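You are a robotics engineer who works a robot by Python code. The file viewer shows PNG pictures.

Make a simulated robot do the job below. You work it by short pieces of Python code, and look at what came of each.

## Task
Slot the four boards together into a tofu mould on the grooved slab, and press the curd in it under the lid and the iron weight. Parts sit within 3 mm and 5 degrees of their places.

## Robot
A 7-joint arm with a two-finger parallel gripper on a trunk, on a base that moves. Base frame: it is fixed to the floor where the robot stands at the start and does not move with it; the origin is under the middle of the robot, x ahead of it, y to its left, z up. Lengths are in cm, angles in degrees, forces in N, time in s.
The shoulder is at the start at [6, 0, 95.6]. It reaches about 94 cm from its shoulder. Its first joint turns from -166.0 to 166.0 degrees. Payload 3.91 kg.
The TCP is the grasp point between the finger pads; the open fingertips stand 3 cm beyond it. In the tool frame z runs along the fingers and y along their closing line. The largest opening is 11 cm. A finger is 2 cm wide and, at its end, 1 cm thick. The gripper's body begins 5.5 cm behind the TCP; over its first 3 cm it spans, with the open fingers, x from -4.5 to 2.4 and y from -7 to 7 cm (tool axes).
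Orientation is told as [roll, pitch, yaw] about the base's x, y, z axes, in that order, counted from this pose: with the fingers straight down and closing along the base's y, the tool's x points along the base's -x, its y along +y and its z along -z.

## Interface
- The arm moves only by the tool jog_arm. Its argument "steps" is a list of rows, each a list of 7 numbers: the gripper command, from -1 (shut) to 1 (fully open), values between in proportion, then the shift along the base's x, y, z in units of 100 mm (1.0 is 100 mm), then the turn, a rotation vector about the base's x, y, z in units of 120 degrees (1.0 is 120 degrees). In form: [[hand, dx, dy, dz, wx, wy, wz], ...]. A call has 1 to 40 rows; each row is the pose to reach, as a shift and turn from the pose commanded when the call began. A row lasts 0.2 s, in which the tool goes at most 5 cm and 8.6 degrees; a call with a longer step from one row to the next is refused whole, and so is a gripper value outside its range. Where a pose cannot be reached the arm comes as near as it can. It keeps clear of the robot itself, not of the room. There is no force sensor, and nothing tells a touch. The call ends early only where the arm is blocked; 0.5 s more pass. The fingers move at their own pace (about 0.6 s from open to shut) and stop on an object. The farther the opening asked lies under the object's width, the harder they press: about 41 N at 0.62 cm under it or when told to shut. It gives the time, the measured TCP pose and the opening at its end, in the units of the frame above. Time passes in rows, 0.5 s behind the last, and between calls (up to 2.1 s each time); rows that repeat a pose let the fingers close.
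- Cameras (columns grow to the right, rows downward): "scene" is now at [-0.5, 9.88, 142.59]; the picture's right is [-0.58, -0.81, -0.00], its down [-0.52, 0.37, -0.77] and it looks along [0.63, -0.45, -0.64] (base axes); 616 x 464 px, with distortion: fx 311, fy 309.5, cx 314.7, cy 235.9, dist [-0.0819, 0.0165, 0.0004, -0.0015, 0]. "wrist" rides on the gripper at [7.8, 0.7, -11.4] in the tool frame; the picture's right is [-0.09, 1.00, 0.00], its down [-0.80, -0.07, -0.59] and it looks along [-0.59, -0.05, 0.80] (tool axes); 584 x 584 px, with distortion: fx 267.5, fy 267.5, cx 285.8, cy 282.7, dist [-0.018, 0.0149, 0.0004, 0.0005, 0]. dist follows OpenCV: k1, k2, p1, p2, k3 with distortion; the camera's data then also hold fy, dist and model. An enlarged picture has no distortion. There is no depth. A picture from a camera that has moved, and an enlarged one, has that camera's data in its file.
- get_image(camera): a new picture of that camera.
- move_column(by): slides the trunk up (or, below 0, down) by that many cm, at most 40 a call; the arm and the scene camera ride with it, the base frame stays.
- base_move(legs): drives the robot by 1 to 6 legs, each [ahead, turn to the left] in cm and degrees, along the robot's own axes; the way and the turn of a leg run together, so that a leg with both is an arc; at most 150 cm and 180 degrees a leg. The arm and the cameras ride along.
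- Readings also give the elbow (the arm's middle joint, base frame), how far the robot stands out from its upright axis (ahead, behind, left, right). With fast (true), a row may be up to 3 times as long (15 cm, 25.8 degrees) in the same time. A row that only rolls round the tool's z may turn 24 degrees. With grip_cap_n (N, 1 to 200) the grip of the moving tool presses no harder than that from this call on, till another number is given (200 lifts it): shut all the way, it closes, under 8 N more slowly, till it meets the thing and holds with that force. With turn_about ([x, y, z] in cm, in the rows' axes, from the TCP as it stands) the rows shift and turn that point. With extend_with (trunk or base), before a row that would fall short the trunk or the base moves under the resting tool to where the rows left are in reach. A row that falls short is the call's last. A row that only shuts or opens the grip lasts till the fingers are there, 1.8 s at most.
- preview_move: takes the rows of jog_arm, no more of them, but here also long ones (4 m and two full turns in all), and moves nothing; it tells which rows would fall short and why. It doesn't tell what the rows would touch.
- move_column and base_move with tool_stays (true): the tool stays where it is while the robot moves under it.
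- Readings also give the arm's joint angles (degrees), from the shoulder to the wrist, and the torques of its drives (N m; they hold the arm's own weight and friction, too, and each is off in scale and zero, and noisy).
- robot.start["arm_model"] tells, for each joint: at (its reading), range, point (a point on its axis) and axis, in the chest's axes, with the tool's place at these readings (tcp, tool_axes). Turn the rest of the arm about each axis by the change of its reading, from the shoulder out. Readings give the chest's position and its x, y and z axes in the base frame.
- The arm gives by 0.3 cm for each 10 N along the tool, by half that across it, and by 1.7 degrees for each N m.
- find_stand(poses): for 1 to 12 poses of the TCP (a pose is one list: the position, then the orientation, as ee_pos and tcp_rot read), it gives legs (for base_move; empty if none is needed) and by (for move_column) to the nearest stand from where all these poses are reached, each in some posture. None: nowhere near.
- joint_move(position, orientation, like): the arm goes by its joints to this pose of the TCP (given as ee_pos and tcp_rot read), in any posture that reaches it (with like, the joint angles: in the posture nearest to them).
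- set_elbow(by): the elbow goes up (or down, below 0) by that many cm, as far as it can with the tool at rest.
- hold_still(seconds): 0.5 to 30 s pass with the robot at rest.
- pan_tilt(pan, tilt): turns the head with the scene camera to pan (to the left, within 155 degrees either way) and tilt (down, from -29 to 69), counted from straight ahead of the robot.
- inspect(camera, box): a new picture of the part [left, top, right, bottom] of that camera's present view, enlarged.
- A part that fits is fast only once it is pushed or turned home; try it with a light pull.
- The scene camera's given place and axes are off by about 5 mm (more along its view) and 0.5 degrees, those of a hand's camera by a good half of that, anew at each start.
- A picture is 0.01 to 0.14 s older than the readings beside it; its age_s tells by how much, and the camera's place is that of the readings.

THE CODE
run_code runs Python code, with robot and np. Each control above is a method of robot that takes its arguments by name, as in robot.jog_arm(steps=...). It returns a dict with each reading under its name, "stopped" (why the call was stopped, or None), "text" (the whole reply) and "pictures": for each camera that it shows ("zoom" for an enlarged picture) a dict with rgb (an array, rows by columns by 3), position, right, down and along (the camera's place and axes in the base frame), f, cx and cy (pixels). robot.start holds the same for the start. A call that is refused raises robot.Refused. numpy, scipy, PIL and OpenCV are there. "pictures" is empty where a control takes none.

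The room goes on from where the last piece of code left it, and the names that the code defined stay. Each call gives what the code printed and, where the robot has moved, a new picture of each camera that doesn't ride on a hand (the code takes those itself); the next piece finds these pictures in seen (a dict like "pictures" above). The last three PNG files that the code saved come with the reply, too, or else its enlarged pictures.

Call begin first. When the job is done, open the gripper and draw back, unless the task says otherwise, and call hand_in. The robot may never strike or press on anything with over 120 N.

Request:
begin()

```text
The code runs in /workdir/runs/start0.
time_s: 0.0
ee_pos: [-4.94, -40.75, 111.01]
tcp_rot: [-0.1, -0.1, -0.1]
opening: 11.0
joint angles: [112.2, 4.9, 7.6, 94.2, -0.7, 81.0, -104.4]
joint torques: [-0.27, -10.72, -0.27, -6.54, 0.06, 0.16, 0.21]
elbow: [3.76, -6.61, 132.98]
trunk travel left (down, up): [-40.1, 20.9]
robot x, y, heading: [-0.09, 0.14, -0.1]
stands out: [25.0, 25.0, 25.8, 47.7]
chest position: [0.07, -0.04, 95.7]
chest axes: [[1.0, 0.0, 0.0], [0.0, 1.0, 0.0], [0.0, 0.0, 1.0]]
head pan, tilt: [-35.6, 39.6]
at 0 s; pictures: scene
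```

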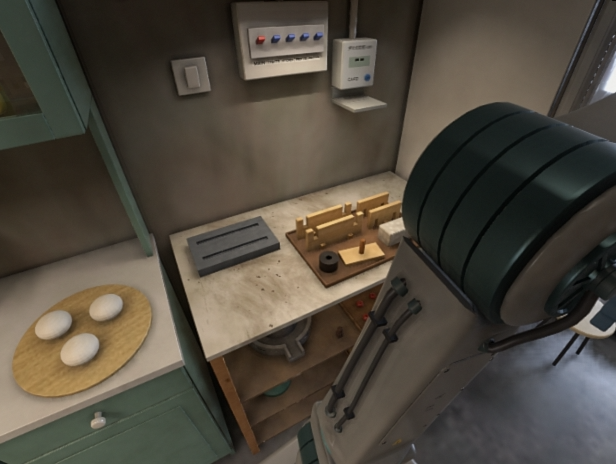

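```python
import json
print({k:v for k,v in robot.start.items() if k not in('pictures','text')})
for k,p in robot.start['pictures'].items(): print(k,{a:b for a,b in p.items() if a!='rgb'})
r=robot.inspect(camera='scene',box=[270,170,430,300])
r=robot.inspect(camera='scene',box=[170,190,300,300])
r=robot.get_image(camera='wrist')
print(r['text'])
```

```text
{'stopped': None, 'time_s': 0.0, 'ee_pos': [-4.94, -40.75, 111.01], 'tcp_rot': [-0.1, -0.1, -0.1], 'opening': 11.0, 'joint angles': [112.2, 4.9, 7.6, 94.2, -0.7, 81.0, -104.4], 'joint torques': [-0.27, -10.72, -0.27, -6.54, 0.06, 0.16, 0.21], 'elbow': [3.76, -6.61, 132.98], 'trunk travel left (down, up)': [-40.1, 20.9], 'robot x, y, heading': [-0.09, 0.14, -0.1], 'stands out': [25.0, 25.0, 25.8, 47.7], 'chest position': [0.07, -0.04, 95.7], 'chest axes': [[1.0, 0.0, 0.0], [0.0, 1.0, 0.0], [0.0, 0.0, 1.0]], 'head pan, tilt': [-35.6, 39.6], 'arm_model': {'at': [112.19, 4.86, 7.59, 94.17, -0.66, 80.95, -104.38], 'range': [[-164.0, 164.0], [-84.0, 118.0], [-147.0, 147.0], [2.0, 147.0], [-164.0, 164.0], [-115.0, 115.0], [-172.0, 172.0]], 'point': [[6.0, 0.0, -15.99], [6.0, 0.0, 0.01], [5.64, -0.89, 11.37], [3.84, -6.62, 37.55], [0.88, -17.89, 39.54], [-5.02, -40.65, 35.82], [-5.02, -40.66, 28.82]], 'axis': [[0.0, 0.0, -1.0], [0.926, -0.3776, 0.0], [-0.032, -0.0784, 0.9964], [0.9676, -0.2524, 0.0112], [-0.2477, -0.9562, -0.1563], [0.9681, -0.2507, -0.0002], [-0.0004, -0.001, -1.0]], 'slides': [False, False, False, False, False, False, False], 'tcp': [-5.02, -40.67, 15.32], 'tool_axes': [[-1.0, 0.0024, 0.0004], [0.0024, 1.0, -0.001], [-0.0004, -0.001, -1.0]]}}
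scene {'position': array([ -0.5 ,   9.88, 142.59]), 'right': array([-5.816e-01, -8.135e-01, -1.000e-04]), 'down': array([-0.519 ,  0.3711, -0.77  ]), 'along': array([ 0.6265, -0.4478, -0.638 ]), 'f': 311.0, 'cx': 314.7, 'cy': 235.9, 'fy': 309.5, 'dist': array([-0.0819,  0.0165,  0.0004, -0.0015,  0.    ]), 'model': 'radial', 'age_s': 0.037}
wrist {'position': array([-13.05, -39.91, 122.37]), 'right': array([8.97e-02, 9.96e-01, 6.00e-04]), 'down': array([ 0.8006, -0.0725,  0.5948]), 'along': array([ 0.5924, -0.0529, -0.804 ]), 'f': 267.5, 'cx': 285.8, 'cy': 282.7, 'fy': 267.5, 'dist': array([-0.018 ,  0.0149,  0.0004,  0.0005,  0.    ]), 'model': 'radial', 'age_s': 0.025}
taken
at 0 s; pictures: 002_zoom.png, 003_zoom.png
```

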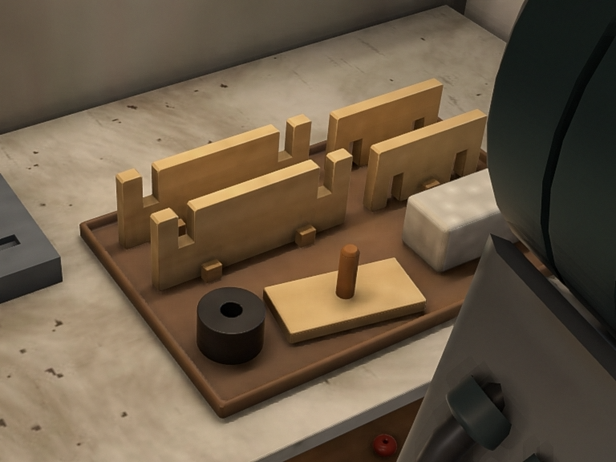

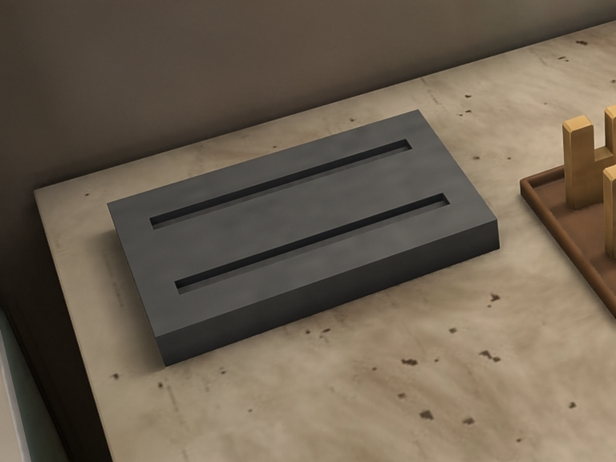

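```python
import cv2, numpy as np
from PIL import Image
from scipy.spatial.transform import Rotation as Rot
np.set_printoptions(precision=2,suppress=True,linewidth=150)
def K(p): return np.array([[p['f'],0,p['cx']],[0,p.get('fy',p['f']),p['cy']],[0,0,1.]])
def D(p): return np.array(p['dist'],float) if 'dist' in p and p['dist'] is not None else np.zeros(5)
def RC(p): return np.stack([p['right'],p['down'],p['along']],1).astype(float)
def ray(p,u,v):
    n=cv2.undistortPointsIter(np.array([[[u,v]]],float),K(p),D(p),None,None,(3,50,1e-9))[0,0]
    d=RC(p)@np.array([n[0],n[1],1]); return np.array(p['position'],float),d/np.linalg.norm(d)
def onz(p,u,v,z):
    o,d=ray(p,u,v); return o+d*(z-o[2])/d[2]
def proj(p,X):
    X=np.atleast_2d(np.array(X,float)); c=(X-p['position'])@RC(p)
    return cv2.projectPoints(c,np.zeros(3),np.zeros(3),K(p),D(p))[0][:,0]
def tri(obs):
    A=np.zeros((3,3));b=np.zeros(3);R=[]
    for p,u,v in obs:
        o,d=ray(p,u,v);M=np.eye(3)-np.outer(d,d);A+=M;b+=M@o;R.append((o,M))
    X=np.linalg.solve(A,b);return X,[round(float(np.linalg.norm(M@(X-o))),2) for o,M in R]
def save(p,name,s=1):
    im=Image.fromarray(np.asarray(p['rgb'] if isinstance(p,dict) else p).astype('uint8'))
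    if s!=1: im=im.resize((int(im.width*s),int(im.height*s)),Image.LANCZOS)
    im.save(name)
def cam(c='wrist'): return robot.get_image(camera=c)['pictures'][c]
def zoom(c,box): return robot.inspect(camera=c,box=[int(b) for b in box])['pictures']['zoom']
S0=robot.start['pictures']['scene']
for z in (70,75,80,85):
    print(z,[onz(S0,u,v,z) for u,v in [(207,358),(388,280),(170,235),(388,171),(232,245),(345,245)]])
w=cam();save(w,'w.png')
r=robot.pan_tilt(pan=0,tilt=45); print(r['text'])
```

```text
70 [array([47.19,  9.04, 70.  ]), array([ 39.65, -47.12,  70.  ]), array([102.62,   2.51,  70.  ]), array([  90.86, -100.13,   70.  ]), array([ 83.72, -14.24,  70.  ]), array([ 60.42, -46.84,  70.  ])]
75 [array([43.91,  9.1 , 75.  ]), array([ 36.88, -43.19,  75.  ]), array([95.51,  3.02, 75.  ]), array([ 84.57, -92.55,  75.  ]), array([ 77.92, -12.58,  75.  ]), array([ 56.23, -42.93,  75.  ])]
80 [array([40.62,  9.15, 80.  ]), array([ 34.12, -39.27,  80.  ]), array([88.41,  3.53, 80.  ]), array([ 78.28, -84.97,  80.  ]), array([ 72.12, -10.92,  80.  ]), array([ 52.03, -39.03,  80.  ])]
85 [array([37.34,  9.21, 85.  ]), array([ 31.35, -35.34,  85.  ]), array([81.31,  4.03, 85.  ]), array([ 71.99, -77.4 ,  85.  ]), array([66.32, -9.25, 85.  ]), array([ 47.83, -35.12,  85.  ])]
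time_s: 1.4
ee_pos: [-4.94, -40.75, 111.01]
tcp_rot: [-0.1, -0.1, -0.1]
opening: 11.0
joint angles: [112.2, 4.9, 7.6, 94.2, -0.7, 80.9, -104.4]
joint torques: [-0.27, -10.8, -0.3, -6.52, 0.08, 0.14, 0.22]
elbow: [3.76, -6.61, 132.98]
trunk travel left (down, up): [-40.1, 20.9]
robot x, y, heading: [-0.09, 0.14, -0.1]
stands out: [25.0, 25.0, 25.8, 47.7]
chest position: [0.07, -0.04, 95.7]
chest axes: [[1.0, 0.0, 0.0], [0.0, 1.0, 0.0], [0.0, 0.0, 1.0]]
head pan, tilt: [0.0, 44.9]
at 1 s; pictures: scene, w.png
```

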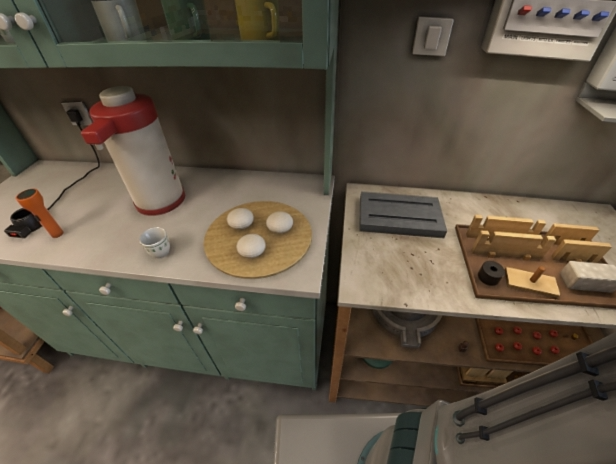

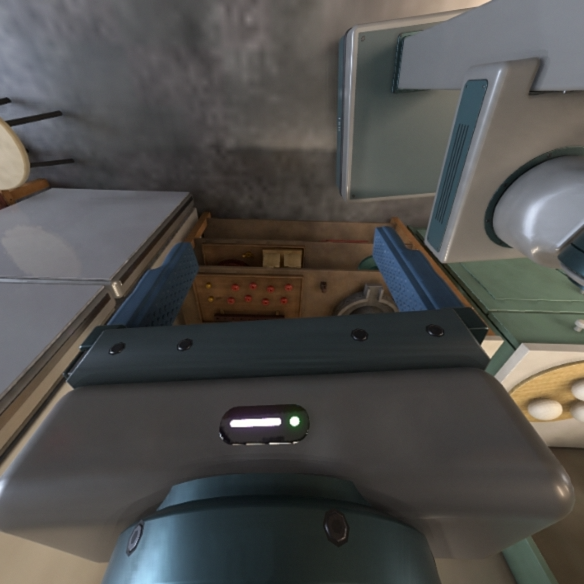

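```python
S1=seen['scene'];print({a:b for a,b in S1.items() if a!='rgb'})
print(tri([(S0,207,358),(S1,338,304)]),tri([(S0,170,235),(S1,347,183)]))
r=robot.pan_tilt(pan=-60,tilt=50)
print(robot.find_stand(poses=[[78,-12,82,0,0,-8],[78,-12,82,0,0,82],[60,-65,80,0,0,-8],[60,-65,80,0,0,82],[45,-35,78,0,0,0]]))
```

```text
{'position': array([  0.73,  15.  , 141.79]), 'right': array([ 0., -1.,  0.]), 'down': array([-0.71, -0.  , -0.71]), 'along': array([ 0.71,  0.  , -0.71]), 'f': 311.0, 'cx': 314.7, 'cy': 235.9, 'fy': 309.5, 'dist': array([-0.08,  0.02,  0.  , -0.  ,  0.  ]), 'model': 'radial', 'age_s': 0.051}
(array([43.87,  9.13, 74.7 ]), [0.2, 0.2]) (array([98.1 ,  2.83, 73.13]), [0.04, 0.04])
{'stopped': None, 'text': 'legs: [[0.0, -76.0], [30.92, 0.0], [0.0, 76.0]]\nby: 0.0', 'legs': [[0.0, -76.0], [30.92, 0.0], [0.0, 76.0]], 'by': 0.0, 'pictures': {}}
at 3 s; pictures: scene
```

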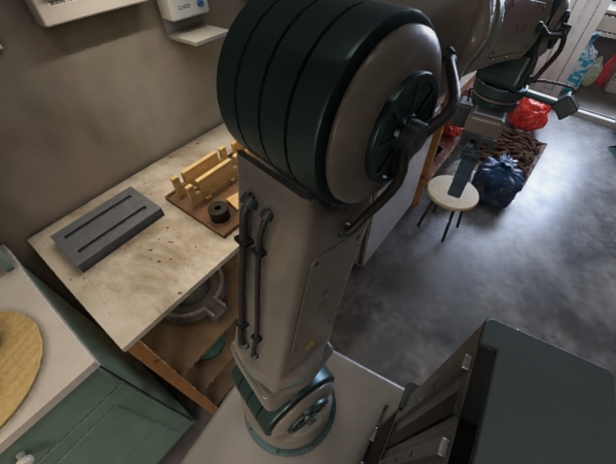

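```python
def brief(r):
    print({k:r[k] for k in ('stopped','time_s','ee_pos','tcp_rot','opening','joint angles','joint torques') if k in r})
r=robot.base_move(legs=[[0,-97.6],[21,0],[0,90]]);print(r['text'])
r=robot.pan_tilt(pan=-15,tilt=50)
```

```text
time_s: 12.8
ee_pos: [-17.68, -59.7, 111.03]
tcp_rot: [0.0, 0.0, -12.2]
opening: 11.0
joint angles: [112.1, 4.9, 7.5, 94.0, -0.7, 81.0, -104.4]
joint torques: [-0.02, -10.56, -0.34, -6.59, 0.12, 0.2, 0.19]
elbow: [-1.66, -28.02, 133.19]
trunk travel left (down, up): [-40.1, 20.9]
robot x, y, heading: [-3.99, -20.98, -11.9]
stands out: [25.4, 25.3, 25.8, 47.7]
chest position: [-4.24, -20.79, 95.61]
chest axes: [[0.9779, -0.209, 0.0001], [0.209, 0.9779, 0.0001], [-0.0001, -0.0001, 1.0]]
head pan, tilt: [-60.0, 50.0]
at 14 s; pictures: scene
```

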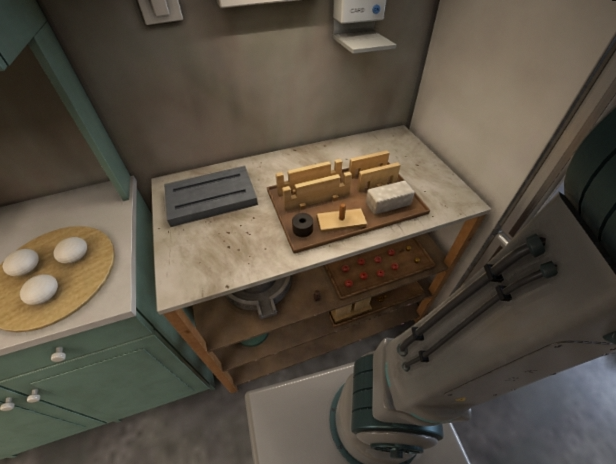

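```python
S2=seen['scene']
print(tri([(S0,207,358),(S1,338,304),(S2,158,313)]),tri([(S0,170,235),(S1,347,183),(S2,152,178)]),tri([(S0,388,171),(S2,405,125)]))
print([onz(S2,u,v,75) for u,v in [(158,313),(491,209),(152,178),(405,125)]])
Z2a=zoom('scene',[255,140,435,270]);Z2b=zoom('scene',[150,150,270,240])
```

```text
(array([41.98,  9.29, 77.5 ]), [0.29, 0.17, 0.13]) (array([92.17,  3.43, 77.38]), [0.17, 0.17, 0.11]) (array([ 89.58, -98.65,  70.85]), [0.13, 0.13])
[array([43.53, 10.  , 75.  ]), array([ 32.88, -86.86,  75.  ]), array([95.87,  3.91, 75.  ]), array([ 84.  , -93.17,  75.  ])]
at 14 s; pictures: 014_zoom.png, 015_zoom.png
```

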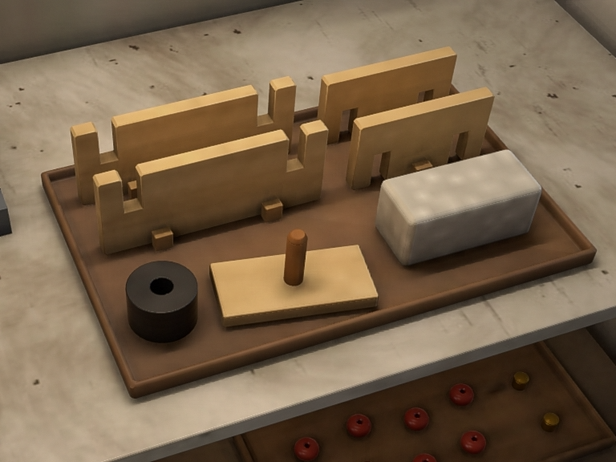

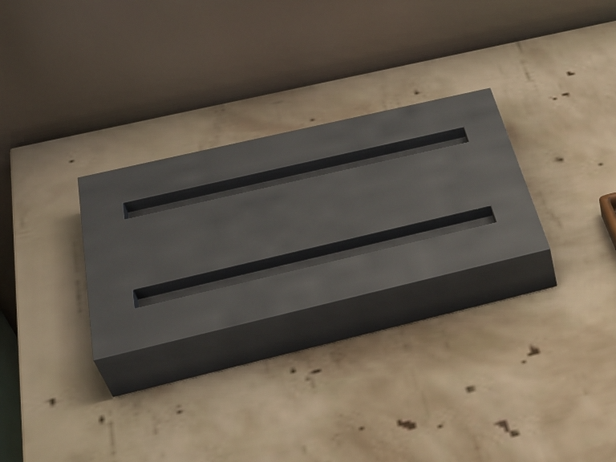

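```python
r=robot.base_move(legs=[[0,5.5],[11,0]]);print(r['text'])
r=robot.pan_tilt(pan=-15,tilt=52)
```

```text
time_s: 16.2
ee_pos: [-3.07, -61.91, 110.98]
tcp_rot: [0.0, 0.1, -6.7]
opening: 11.0
joint angles: [112.1, 4.9, 7.5, 94.0, -0.7, 81.0, -104.4]
joint torques: [-0.16, -10.5, -0.29, -6.64, 0.08, 0.19, 0.21]
elbow: [9.52, -28.93, 133.08]
trunk travel left (down, up): [-40.1, 20.9]
robot x, y, heading: [6.87, -22.18, -6.4]
stands out: [25.2, 25.1, 25.8, 47.7]
chest position: [6.77, -22.08, 95.56]
chest axes: [[0.9934, -0.1151, -0.0002], [0.1151, 0.9934, 0.0], [0.0001, -0.0001, 1.0]]
head pan, tilt: [-15.0, 50.0]
at 17 s; pictures: scene
```

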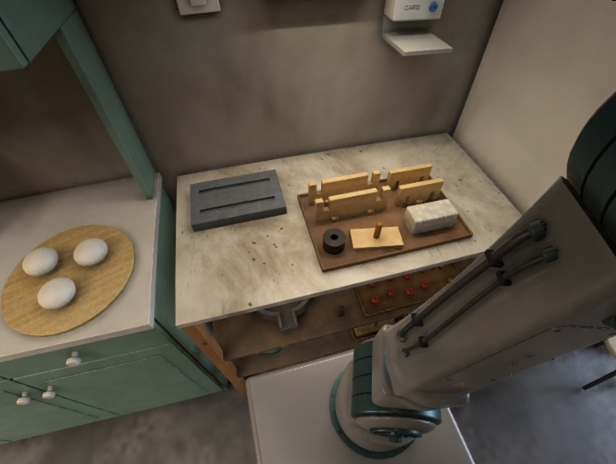

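```python
S3=seen['scene']
Z3a=zoom('scene',[295,150,405,235]);Z3b=zoom('scene',[182,158,292,241]);Z3c=zoom('scene',[370,155,480,245])
for n,(u,v) in dict(slab=(238,195),long1=(345,176),long2=(352,192),sh1=(411,167),sh2=(420,184),curd=(431,209),lid=(377,236),wt=(334,234)).items():
    print(n,onz(S3,u,v,dict(slab=80.5,long1=85,long2=85,sh1=85,sh2=85,curd=83,lid=79.5,wt=82)[n]))
for yaw in (-96,-6,84):
    print(robot.find_stand(poses=[[75,-10,84,0,0,yaw],[75,-10,100,0,0,yaw],[62,-60,84,0,0,yaw],[45,-35,80,0,0,yaw]])['text'])
```

```text
slab [ 73.19 -12.09  80.5 ]
long1 [ 64.88 -40.42  85.  ]
long2 [ 58.57 -39.44  85.  ]
sh1 [ 61.7  -59.43  85.  ]
sh2 [ 54.78 -57.8   85.  ]
curd [ 47.36 -56.85  83.  ]
lid [ 46.9  -41.35  79.5 ]
wt [ 49.7  -30.62  82.  ]
legs: []
by: 10.0
legs: []
by: 10.0
legs: []
by: 10.0
at 17 s; pictures: scene, 019_zoom.png, 020_zoom.png, 021_zoom.png
```

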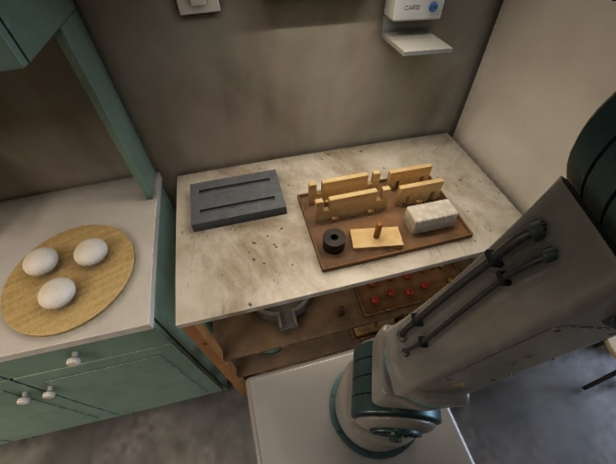

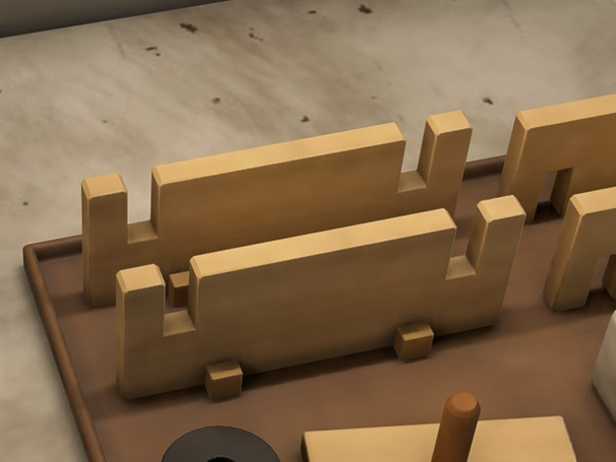

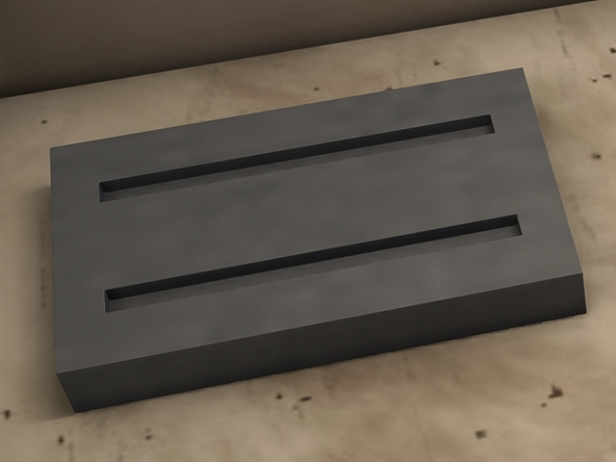

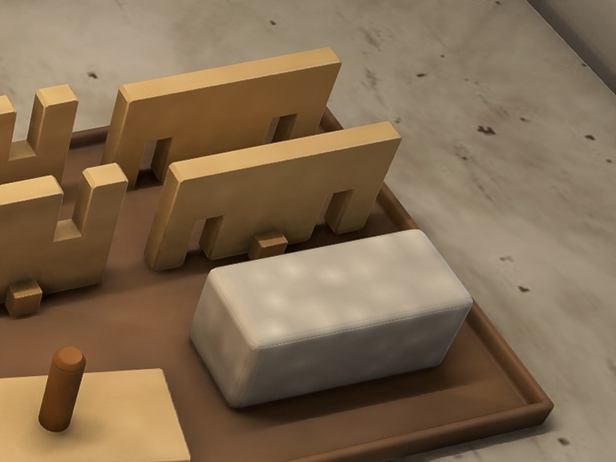

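```python
R0=np.diag([-1.,1,-1])
def Rof(rpy): return Rot.from_euler('xyz',rpy,degrees=True).as_matrix()@R0
def rpyof(R): return Rot.from_matrix(R@R0.T).as_euler('xyz',degrees=True)
r=robot.move_column(by=10);brief(r)
r=robot.joint_move(position=[55,-40,108],orientation=[0,0,-6],like=[20,20,0,90,0,70,-20]);print(r['text'])
w=cam();save(w,'w.png')
```

```text
{'stopped': None, 'time_s': 19.0, 'ee_pos': [-3.04, -61.91, 120.91], 'tcp_rot': [0.0, 0.1, -6.7], 'opening': 11.0, 'joint angles': [112.0, 4.9, 7.3, 93.7, -0.6, 81.4, -104.4], 'joint torques': [-0.22, -11.22, -0.25, -6.76, 0.06, 0.25, 0.22]}
time_s: 23.0
ee_pos: [54.96, -39.95, 107.95]
tcp_rot: [-0.2, -0.2, -5.9]
opening: 11.0
joint angles: [18.3, 14.1, 3.3, 103.9, -1.1, 61.9, -15.3]
joint torques: [-0.25, -13.27, -0.15, -6.23, 0.16, 0.1, 0.22]
elbow: [24.7, -27.95, 141.6]
trunk travel left (down, up): [-50.1, 10.9]
robot x, y, heading: [6.87, -22.18, -6.4]
stands out: [55.0, 25.1, 25.8, 25.8]
chest position: [6.75, -22.02, 105.51]
chest axes: [[0.9934, -0.1148, 0.0], [0.1148, 0.9934, -0.0001], [0.0, 0.0, 1.0]]
head pan, tilt: [-15.0, 51.9]
at 23 s; pictures: scene, w.png
```

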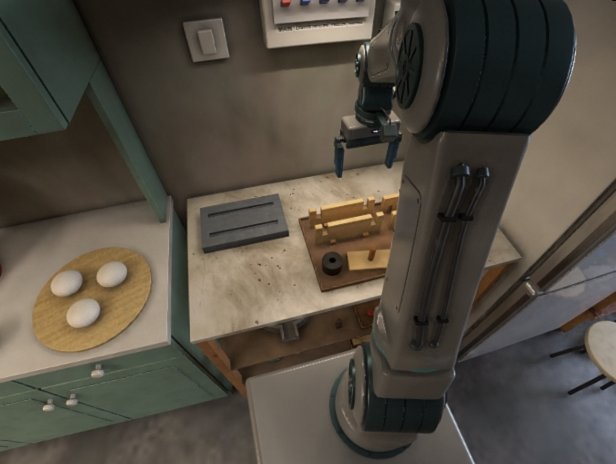

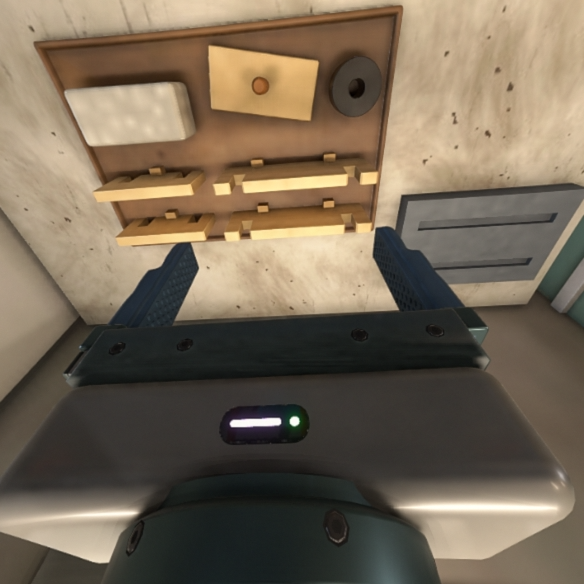

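```python
import pickle
ST=dict(p=np.array([55.,-40,108]),R=Rof([0,0,-6]),g=1.0,last=r)
def g_of(o): return float(np.clip(o/5.5-1,-1,1))
def go(p=None,rpy=None,g=None,v=3.0,w=7.0,hold=1,R=None,quiet=False,**kw):
    p0,Ra=ST['p'],ST['R']
    p=p0 if p is None else np.array(p,float)
    Rb=R if R is not None else (Ra if rpy is None else Rof(rpy))
    g=ST['g'] if g is None else g
    d=p-p0; rv=Rot.from_matrix(Rb@Ra.T).as_rotvec(degrees=True)
    n=int(max(1,np.ceil(np.linalg.norm(d)/v),np.ceil(np.linalg.norm(rv)/w)))
    if n+hold>40:
        go(p0+d/2,R=Rot.from_rotvec(rv/2,degrees=True).as_matrix()@Ra,g=g,v=v,w=w,hold=0,quiet=True,**kw)
        if ST['last']['stopped']: return ST['last']
        return go(p,R=Rb,g=g,v=v,w=w,hold=hold,quiet=quiet,**kw)
    rows=[[g,*(d*i/n/10),*(rv*i/n/120)] for i in range(1,n+1)]
    rows+=[rows[-1]]*hold
    r=robot.jog_arm(steps=[[float(x) for x in q] for q in rows],**kw)
    ST.update(p=p,R=Rb,g=g,last=r)
    if r['stopped']:
        print('STOPPED',r['text']); ST.update(p=np.array(r['ee_pos']),R=Rof(r['tcp_rot']))
        raise RuntimeError('stopped')
    if not quiet: print('cmd',p,rpyof(Rb),'| got',r['ee_pos'],r['tcp_rot'],'open',r['opening'],'tq',r['joint torques'])
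    return r
def boxof(p,pts,m=8,minw=98):
    uv=proj(p,pts);lo=uv.min(0)-m;hi=uv.max(0)+m;c=(lo+hi)/2;H,W=p['rgb'].shape[:2]
    s=max(hi[0]-lo[0],(hi[1]-lo[1])*W/H,minw);s=min(s,W);h=np.array([s/2,s/2*H/W])
    c=np.clip(c,h,np.array([W,H])-h); return [c[0]-h[0],c[1]-h[1],c[0]+h[0],c[1]+h[1]]
def look(pts,c='wrist',m=8,base=None):
    p=base or cam(c); z=zoom(c,boxof(p,pts,m)); z['c']=c; z['base']={k:v for k,v in p.items() if k!='rgb'}; z['tcp']=(ST['last']['ee_pos'],ST['last']['tcp_rot']); return z
sl=[onz(Z3b,u,v,80.5) for u,v in [(50,148),(523,68),(583,272),(57,373)]]
print(sl,[onz(Z3b,u,v,80.5) for u,v in [(99,183),(491,115),(495,132),(100,201),(105,290),(517,214),(522,234),(106,312)]])
VS=[]
go([72,-12,98],[0,0,-6]); z=look(sl);VS.append(z);print({a:b for a,b in z.items() if a!='rgb'})
go([73,-12,98],[0,0,-96]); VS.append(look(sl))
```

```text
[array([82.78, -0.1 , 80.5 ]), array([ 79.83, -24.98,  80.5 ]), array([ 64.08, -23.2 ,  80.5 ]), array([66.95,  1.66, 80.5 ])] [array([79.17, -2.09, 80.5 ]), array([ 76.79, -22.27,  80.5 ]), array([ 75.42, -22.08,  80.5 ]), array([77.82, -1.93, 80.5 ]), array([71.48, -1.23, 80.5 ]), array([ 69.13, -21.37,  80.5 ]), array([ 67.68, -21.19,  80.5 ]), array([70.  , -1.05, 80.5 ])]
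cmd [ 72. -12.  98.] [ 0.  0. -6.] | got [71.74, -11.98, 98.01] [-0.2, -0.2, -5.9] open 11.0 tq [0.05, -21.45, 0.39, -5.92, 0.16, 0.08, 0.19]
{'position': array([ 63.97, -10.45, 109.46]), 'right': array([ 0.19,  0.98, -0.  ]), 'down': array([ 0.79, -0.15,  0.6 ]), 'along': array([ 0.59, -0.12, -0.8 ]), 'f': 533.9, 'cx': 284.8, 'cy': 503.0, 'age_s': 0.038, 'c': 'wrist', 'base': {'position': array([ 63.97, -10.45, 109.46]), 'right': array([ 0.19,  0.98, -0.  ]), 'down': array([ 0.79, -0.15,  0.6 ]), 'along': array([ 0.59, -0.12, -0.8 ]), 'f': 267.5, 'cx': 285.8, 'cy': 282.7, 'fy': 267.5, 'dist': array([-0.02,  0.01,  0.  ,  0.  ,  0.  ]), 'model': 'radial', 'age_s': 0.038}, 'tcp': ([71.74, -11.98, 98.01], [-0.2, -0.2, -5.9])}
cmd [ 73. -12.  98.] [  0.   0. -96.] | got [72.98, -12.04, 97.93] [-0.1, 0.1, -96.0] open 11.0 tq [-0.44, -21.36, -1.49, -6.32, 0.15, 0.24, 0.21]
at 29 s; pictures: scene, 032_zoom.png, 035_zoom.png
```

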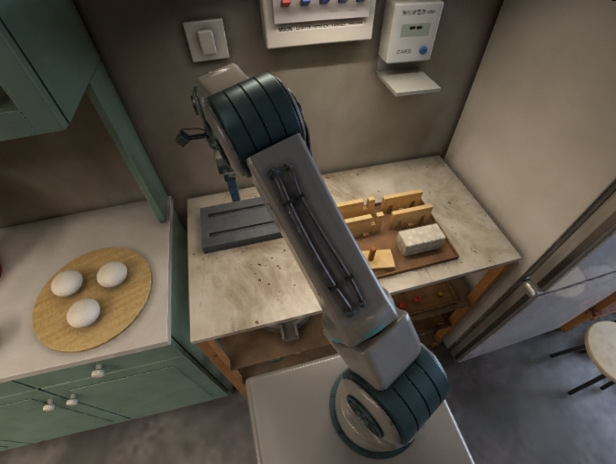

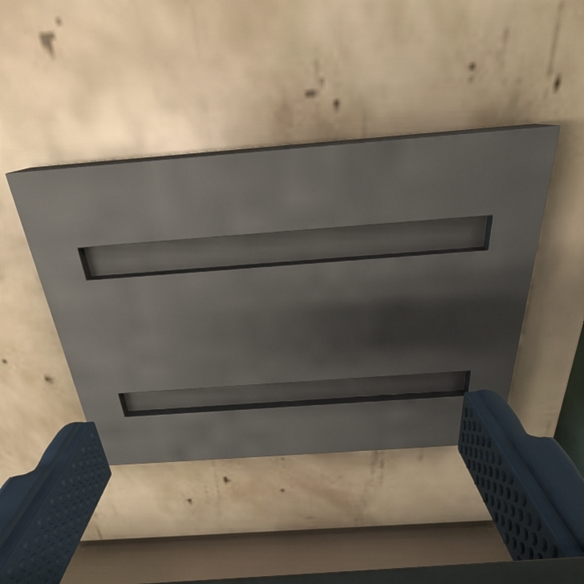

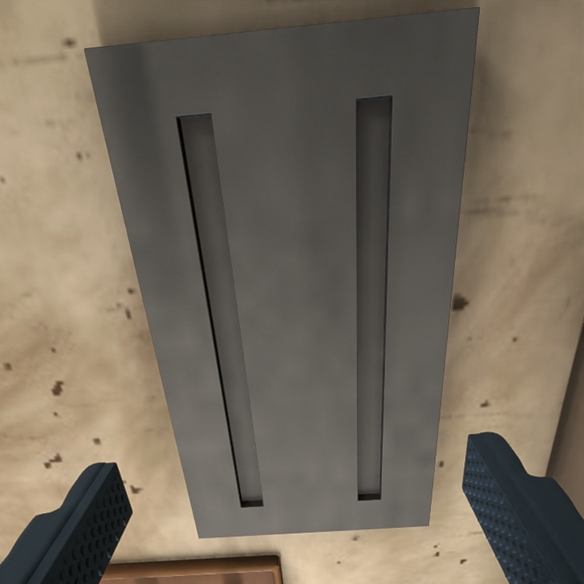

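```python
go([74,-13,94],[0,0,-51]); VS.append(look(sl))
go([75,-13,96],[0,0,39]); VS.append(look(sl))
go([73,-11,98],[0,0,84]); VS.append(look(sl))
go([68,-12,106],[0,0,84]); VS.append(look(sl))
```

```text
cmd [ 74. -13.  94.] [  0.   0. -51.] | got [74.08, -12.78, 93.89] [-0.3, -0.1, -51.0] open 11.0 tq [-0.55, -22.68, -0.63, -5.97, 0.08, 0.09, 0.24]
cmd [ 75. -13.  96.] [ 0.  0. 39.] | got [74.89, -12.91, 96.0] [0.0, 0.2, 39.1] open 11.0 tq [-0.51, -22.15, 0.64, -6.2, 0.12, 0.26, 0.25]
cmd [ 73. -11.  98.] [ 0.  0. 84.] | got [72.9, -10.78, 97.96] [-0.1, 0.1, 84.4] open 11.0 tq [0.06, -21.11, 1.76, -5.83, -0.01, 0.05, 0.22]
cmd [ 68. -12. 106.] [ 0.  0. 84.] | got [68.1, -11.92, 105.76] [-0.1, 0.1, 84.3] open 11.0 tq [-0.61, -18.59, 1.24, -6.36, 0.06, 0.3, 0.21]
at 37 s; pictures: scene, 042_zoom.png, 045_zoom.png, 048_zoom.png
```

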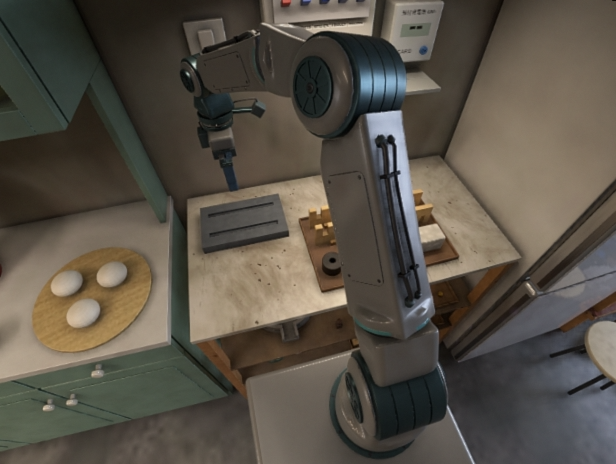

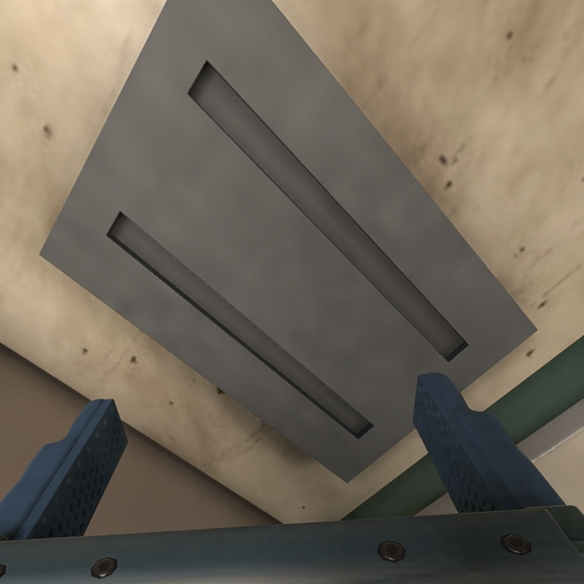

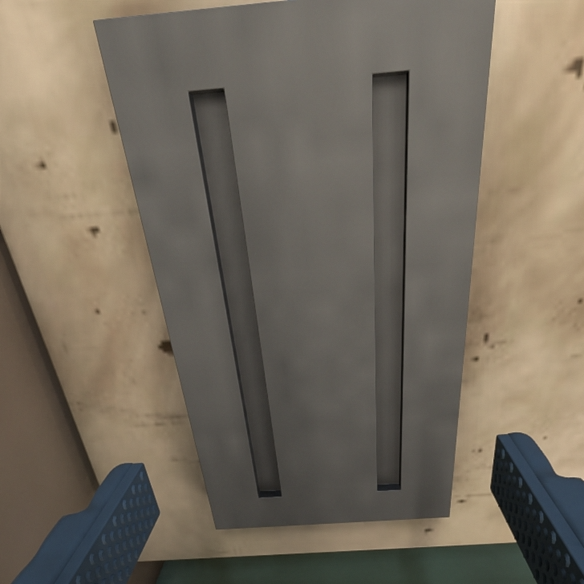

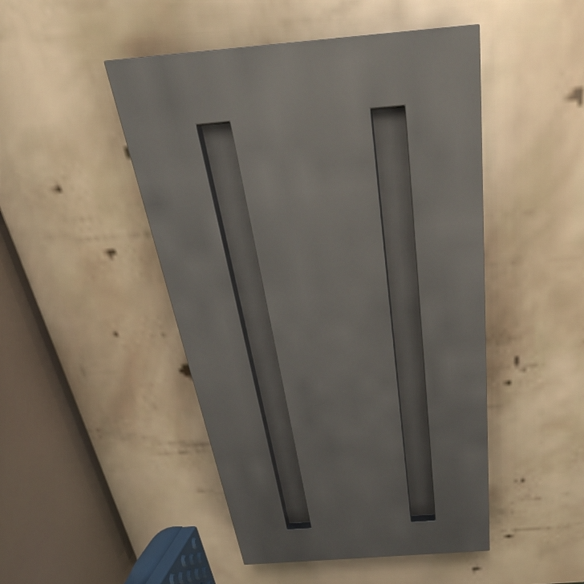

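```python
from scipy.optimize import least_squares
from scipy.ndimage import map_coordinates, gaussian_filter
CAL={'wrist':np.zeros(6),'scene':np.zeros(6)}
def adj(p,d):
    q={k:v for k,v in p.items()};R=RC(p);U,_,Vt=np.linalg.svd(R);R=U@Vt
    q['position']=np.array(p['position'])+R@d[:3];R=R@Rot.from_rotvec(d[3:],degrees=True).as_matrix()
    q['right'],q['down'],q['along']=R.T;return q
def C(p): return adj(p,CAL[p.get('c','wrist')])
def pj(p,X):
    c=(np.atleast_2d(X)-p['position'])@RC(p); return np.stack([p['f']*c[:,0]/c[:,2]+p['cx'],p['f']*c[:,1]/c[:,2]+p['cy']],1)
def Rz(a): return Rot.from_euler('z',a,degrees=True).as_matrix()
def slabpts(s):
    x,y,z,yaw,A,B,ga,gw,gl=s
    L=[(-A/2,-B/2),(-A/2,B/2),(A/2,B/2),(A/2,-B/2)]
    for c in(-ga/2,ga/2): L+=[(c-gw/2,-gl/2),(c-gw/2,gl/2),(c+gw/2,gl/2),(c+gw/2,-gl/2)]
    return np.array([[a,b,0] for a,b in L])@Rz(yaw).T+[x,y,z]
ob={0:{0:(6,174),1:(559,126),4:(78,248),5:(492,215),6:(489,249),7:(86,280),8:(119,394),9:(470,371),11:(125,416)},
1:{1:(85,49),2:(479,7),3:(429,526),0:(198,538),5:(176,116),6:(212,113),7:(263,506),4:(241,507),9:(356,98),10:(392,96),11:(381,499),8:(358,500)},
3:{3:(40,254),2:(347,482),1:(538,329)},
4:{3:(94,21),1:(449,517),2:(216,529),11:(189,91),8:(224,88),9:(281,496),10:(258,497),7:(372,73),4:(409,70),5:(401,489),6:(378,490)},
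5:{3:(105,61),0:(479,25),1:(489,550),2:(244,564)}}
def res(x):
    P=slabpts(x[:9]);o=[x[9:12]/0.3,x[12:15]/0.3]
    for i,d in ob.items():
        e=x[15+6*i:21+6*i];o+=[e[:3]/0.04,e[3:]/0.08]
        q=adj(adj(VS[i],x[9:15]),e);o.append((pj(q,P[list(d)])-np.array(list(d.values()))).ravel()/1.)
    return np.concatenate(o)
f=least_squares(res,np.r_[73.4,-11.7,80.5,-6.7,16,25,7.7,1.4,20.3,np.zeros(6+36)]);x=f.x
print(x[:9],x[9:15],f.cost,len(f.fun));print(x[15:].reshape(-1,6))
sx=x.copy()
```

```text
[ 73.05 -11.94  81.11  -6.76  15.73  24.59   7.7    1.49  19.92] [ 0.33 -0.12 -0.09  0.13 -0.25 -0.19] 11.79448160372056 114
[[   0.     -0.02    0.01    0.02    0.      0.02]
 [   0.      0.01    0.     -0.02    0.03   -0.03]
 [ 266.63 -130.21  317.56  773.61 -593.56 -397.14]
 [   0.02   -0.02    0.01    0.01    0.03    0.02]
 [   0.01    0.01   -0.02   -0.01   -0.03    0.06]
 [  -0.03    0.01   -0.01    0.     -0.04   -0.07]]
at 37 s; pictures: none, as the robot has not moved
```

```python
CAL['wrist']=sx[9:15].copy()
def sm(p):
    if '_sm' not in p: p['_sm']=gaussian_filter(np.asarray(p['rgb'],float),(0.8,0.8,0))
    return p['_sm']
def edgepts(p,q,A,B,n=14,s=4,t0=0.08,t1=0.92,thr=2.0,sig=None):
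    im=sm(p);H,W=im.shape[:2];ts=np.linspace(t0,t1,n);X=A+(B-A)*ts[:,None]
    uv=pj(q,X);ab=pj(q,[A,B]);t=ab[1]-ab[0];t/=np.linalg.norm(t);nn=np.array([-t[1],t[0]]);out=[]
    ks=np.arange(-s-1,s+1.01,0.25)
    for u in uv:
        if not(s+3<u[0]<W-s-4 and s+3<u[1]<H-s-4):continue
        g=u+ks[:,None,None]*nn+np.arange(-2,3)[None,:,None]*t
        pr=np.stack([map_coordinates(im[...,c],[g[...,1],g[...,0]],order=1).mean(1) for c in range(3)],1)
        gr=np.linalg.norm(pr[4:]-pr[:-4],axis=1);k=ks[2:-2]
        i=np.argmax(gr*np.exp(-k**2/(2*(sig or s)**2)))
        if gr[i]<thr or i<3 or i>len(k)-4: continue
        j=slice(max(i-4,0),i+5);ww=np.clip(gr[j]-0.7*gr[i],0,None);out.append(u+nn*(ww@k[j])/ww.sum())
    return np.array(out).reshape(-1,2)
def linres(q,A,B,pts):
    ab=pj(q,[A,B]);t=ab[1]-ab[0];t/=np.linalg.norm(t);return (pts-ab[0])@np.array([-t[1],t[0]])
def draw(p,q,segs,name,s=1,col=(0,255,0)):
    im=np.ascontiguousarray(np.asarray(p['rgb']).astype('uint8'))
    if s!=1: im=cv2.resize(im,None,fx=s,fy=s,interpolation=cv2.INTER_CUBIC)
    else: im=im.copy()
    for A,B in segs:
        a,b=(pj(q,[A,B])+0.5)*s-0.5
        cv2.line(im,tuple(int(v*16) for v in a),tuple(int(v*16) for v in b),col,1,cv2.LINE_AA,4)
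    if name: Image.fromarray(im).save(name)
    return im
def slabsegs(s):
    P=slabpts(s);return [(P[4*k+i],P[4*k+(i+1)%4]) for k in range(3) for i in range(4)]
x=sx.copy();x[15+12:15+18]=0
for it in range(3):
    M=[]
    for i,p in enumerate(VS):
        q=adj(adj(p,x[9:15]),x[15+6*i:21+6*i])
        for j,(A,B) in enumerate(slabsegs(x[:9])):
            pts=edgepts(p,q,A,B,n=14 if np.linalg.norm(A-B)>3 else 4,s=[4,2.5,2][it],t0=.15,t1=.85)
            if len(pts):M.append((i,j,pts))
    def res(x):
        S=slabsegs(x[:9]);e=x[15:].reshape(-1,6);Q=[adj(adj(p,x[9:15]),e[i]) for i,p in enumerate(VS)]
        o=[x[9:12]/0.3,x[12:15]/0.3,(e[:,:3]/0.04).ravel(),(e[:,3:]/0.08).ravel()]
        for i,j,pts in M:
            r=linres(Q[i],*S[j],pts)/0.7;o.append(np.sign(r)*np.sqrt(np.log1p(r*r)))
        return np.concatenate(o)
    f=least_squares(res,x);x=f.x;print(x[:9],x[9:15],f.cost,len(f.fun))
print(x[15:].reshape(-1,6));sx=x.copy();CAL['wrist']=x[9:15].copy();SL=x[:9].copy()
draw(VS[2],C(VS[2]),slabsegs(SL),'a.png')
```

```text
[ 73.05 -11.93  81.04  -6.85  15.83  24.73   7.71   1.55  20.01] [ 0.32 -0.22 -0.15 -0.06 -0.23 -0.11] 44.400551988040505 785
[ 73.05 -11.92  81.04  -6.86  15.83  24.73   7.71   1.55  20.01] [ 0.32 -0.22 -0.15 -0.06 -0.23 -0.1 ] 40.92939206905119 785
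[ 73.05 -11.92  81.05  -6.85  15.83  24.73   7.71   1.55  20.01] [ 0.32 -0.22 -0.15 -0.07 -0.23 -0.1 ] 39.64201999046947 788
[[ 0.01 -0.02  0.03  0.03  0.02  0.  ]
 [ 0.01 -0.   -0.01 -0.03  0.02 -0.03]
 [-0.04  0.03 -0.03 -0.05 -0.03 -0.06]
 [ 0.04 -0.04  0.07  0.05  0.05  0.05]
 [ 0.01  0.02 -0.04 -0.02 -0.03  0.09]
 [-0.03  0.   -0.03  0.01 -0.04 -0.06]]
at 37 s; pictures: a.png
```

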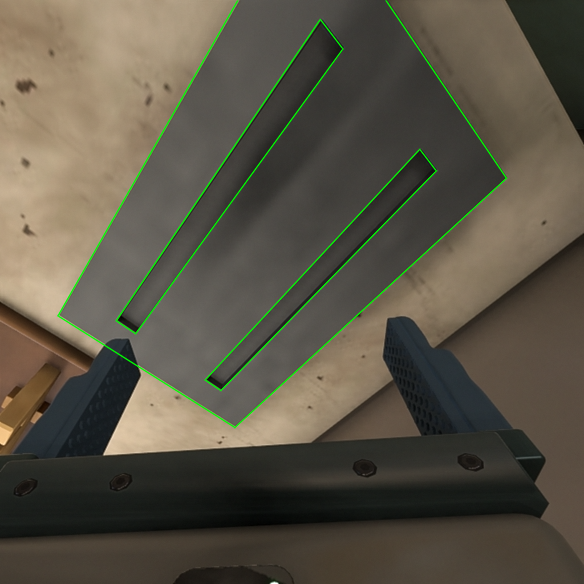

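```python
lb=[[66,-30,85],[64,-51,85],[59,-29,85],[57,-50,85],[59,-29,78],[57,-50,78],[66,-30,78],[64,-51,78]]
VL=[]
go([62,-39,106],[0,0,84])
go([62,-38,100],[0,0,84]);VL.append(look(lb,m=15))
go([60,-40,101],[0,0,-6]);VL.append(look(lb,m=15))
go([61,-42,100],[0,0,-96]);VL.append(look(lb,m=15))
```

```text
cmd [ 62. -39. 106.] [ 0.  0. 84.] | got [61.94, -38.95, 105.8] [-0.1, 0.1, 84.3] open 11.0 tq [-0.53, -16.52, 0.73, -5.93, -0.03, 0.16, 0.26]
cmd [ 62. -38. 100.] [ 0.  0. 84.] | got [62.11, -37.87, 99.99] [-0.2, 0.0, 84.0] open 11.0 tq [-0.63, -17.52, 1.19, -5.61, 0.06, 0.12, 0.25]
cmd [ 60. -40. 101.] [ 0.  0. -6.] | got [60.02, -39.99, 100.95] [0.0, -0.1, -6.0] open 11.0 tq [0.07, -17.13, -0.26, -5.64, 0.14, 0.09, 0.23]
cmd [ 61. -42. 100.] [  0.   0. -96.] | got [60.95, -42.01, 100.02] [-0.1, -0.2, -95.8] open 11.0 tq [-0.57, -17.58, -1.14, -5.93, 0.01, 0.28, 0.21]
at 46 s; pictures: scene, 053_zoom.png, 056_zoom.png, 059_zoom.png
```

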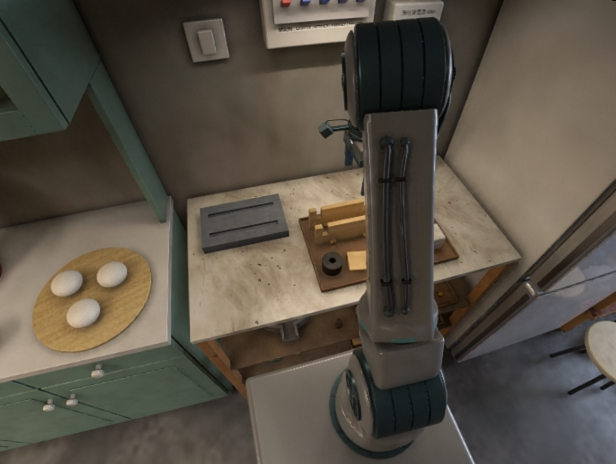

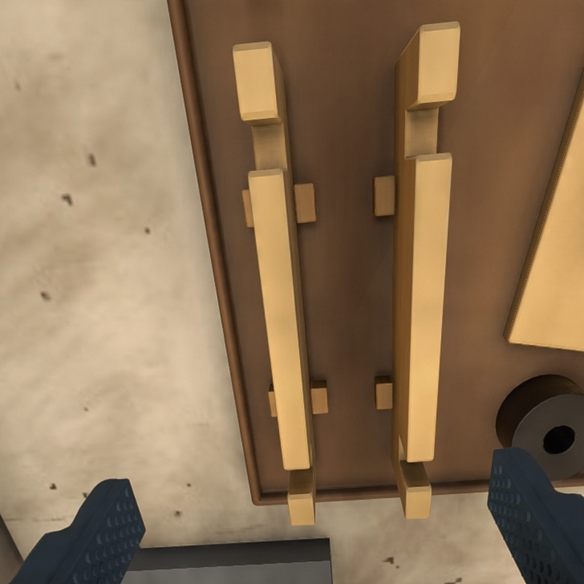

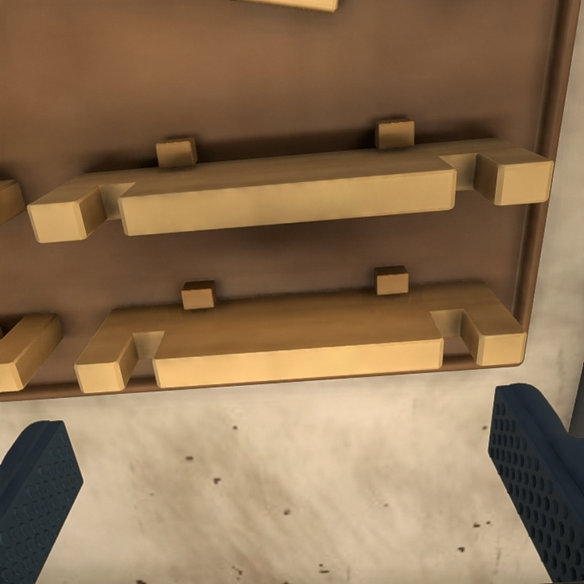

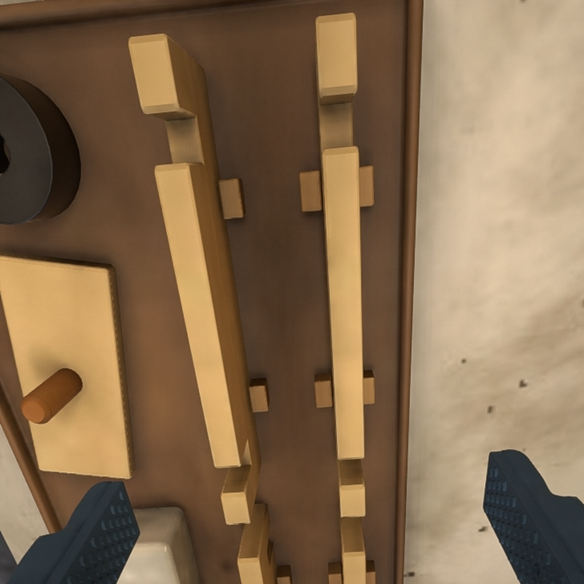

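```python
def toppts(x,y,z,yaw,T,bs):
    return np.array([[a,b,0] for b in bs for a in(-T/2,T/2)])@Rz(yaw).T+[x,y,z]
# index: 2*k+(0 near,1 far), k along +y
obL={(0,1):{1:(233,45),0:(271,42),2:(278,119),3:(241,122),5:(249,171),4:(283,169),6:(310,469),7:(284,470),9:(289,494),8:(314,492),10:(314,524),11:(291,526)},
(0,0):{1:(420,25),0:(459,22),2:(456,98),3:(417,102),5:(416,155),4:(452,154),6:(434,460),7:(408,461),9:(406,487),8:(431,486),10:(429,517),11:(406,518)},
(2,0):{10:(129,38),11:(165,34),9:(179,108),8:(143,113),6:(155,166),7:(189,164),5:(241,465),4:(216,467),2:(221,494),3:(244,492),1:(249,522),0:(226,524)},
(2,1):{10:(317,17),11:(355,13),9:(357,92),8:(320,95),6:(323,149),7:(358,147),5:(364,458),4:(338,459),2:(340,486),3:(365,484),1:(365,515),0:(341,517)},
(1,0):{0:(27,204),1:(38,243),10:(553,160),11:(547,201),4:(120,197),5:(127,236),6:(455,169),7:(454,209)},
(1,1):{0:(75,365),1:(81,394),10:(526,333),11:(522,364),4:(154,359),5:(159,388),6:(443,338),7:(441,368)}}
def res(x):
    z,T,L,no,ni=x[6:11];o=[];e=x[11:].reshape(-1,6);o=[(e[:,:3]/0.04).ravel(),(e[:,3:]/0.08).ravel()]
    for (i,b),d in obL.items():
        P=toppts(x[3*b],x[3*b+1],z,x[3*b+2],T,[-L/2,-no/2,-ni/2,ni/2,no/2,L/2])
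        o.append((pj(adj(C(VL[i]),e[i]),P[list(d)])-np.array(list(d.values()))).ravel())
    return np.concatenate(o)
f=least_squares(res,np.r_[58,-39,-7,64,-40,-7,85,1.2,19.5,16,13,np.zeros(18)]);print(f.x[:11],f.cost,len(f.fun));print(f.x[11:].reshape(-1,6));LB=f.x[:11].copy()
for nm,uv in dict(nb=(92,175),nb2=(497,138),fb=(113,310),fb2=(483,281)).items():
    o,d=ray(C(VL[1]),*uv);b=0 if nm[0]=='n' else 1;n=Rz(LB[3*b+2])[:,0];c=np.r_[LB[3*b:3*b+2],0]-n*LB[7]/2
    print(nm,o+d*((c-o)@n)/(d@n))
sb=[[63,-51,85],[61,-67,85],[56,-50,85],[54,-66,85],[56,-50,78],[54,-66,78],[63,-51,78],[61,-67,78]]
VH=[]
go([58,-60,99],[0,0,-96]);VH.append(look(sb,m=15))
go([59,-59,99],[0,0,-6]);VH.append(look(sb,m=15))
go([58,-56,99],[0,0,84]);VH.append(look(sb,m=15))
```

```text
[ 56.55 -39.09  -6.78  62.99 -39.84  -6.79  86.16   1.34  19.82  15.84  12.73] 41.19941597282367 146
[[-0.01 -0.01  0.04  0.02 -0.07  0.05]
 [-0.02  0.02 -0.03  0.01  0.   -0.04]
 [-0.01 -0.01 -0.    0.03 -0.01 -0.04]]
nb [ 54.8  -48.09  79.17]
nb2 [ 57.04 -29.23  78.65]
fb [ 61.16 -49.53  78.77]
fb2 [ 63.49 -29.92  78.64]
cmd [ 58. -60.  99.] [  0.   0. -96.] | got [58.09, -59.99, 98.86] [-0.1, 0.0, -95.7] open 11.0 tq [0.12, -20.0, -1.68, -6.03, -0.01, 0.05, 0.22]
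cmd [ 59. -59.  99.] [ 0.  0. -6.] | got [58.88, -59.02, 99.03] [-0.2, -0.2, -5.7] open 11.0 tq [-0.92, -20.09, 0.18, -6.35, 0.06, 0.24, 0.25]
cmd [ 58. -56.  99.] [ 0.  0. 84.] | got [58.0, -55.98, 99.06] [0.0, 0.2, 84.2] open 11.0 tq [0.0, -19.62, 1.31, -5.74, 0.07, 0.05, 0.24]
at 54 s; pictures: scene, 063_zoom.png, 066_zoom.png, 069_zoom.png
```

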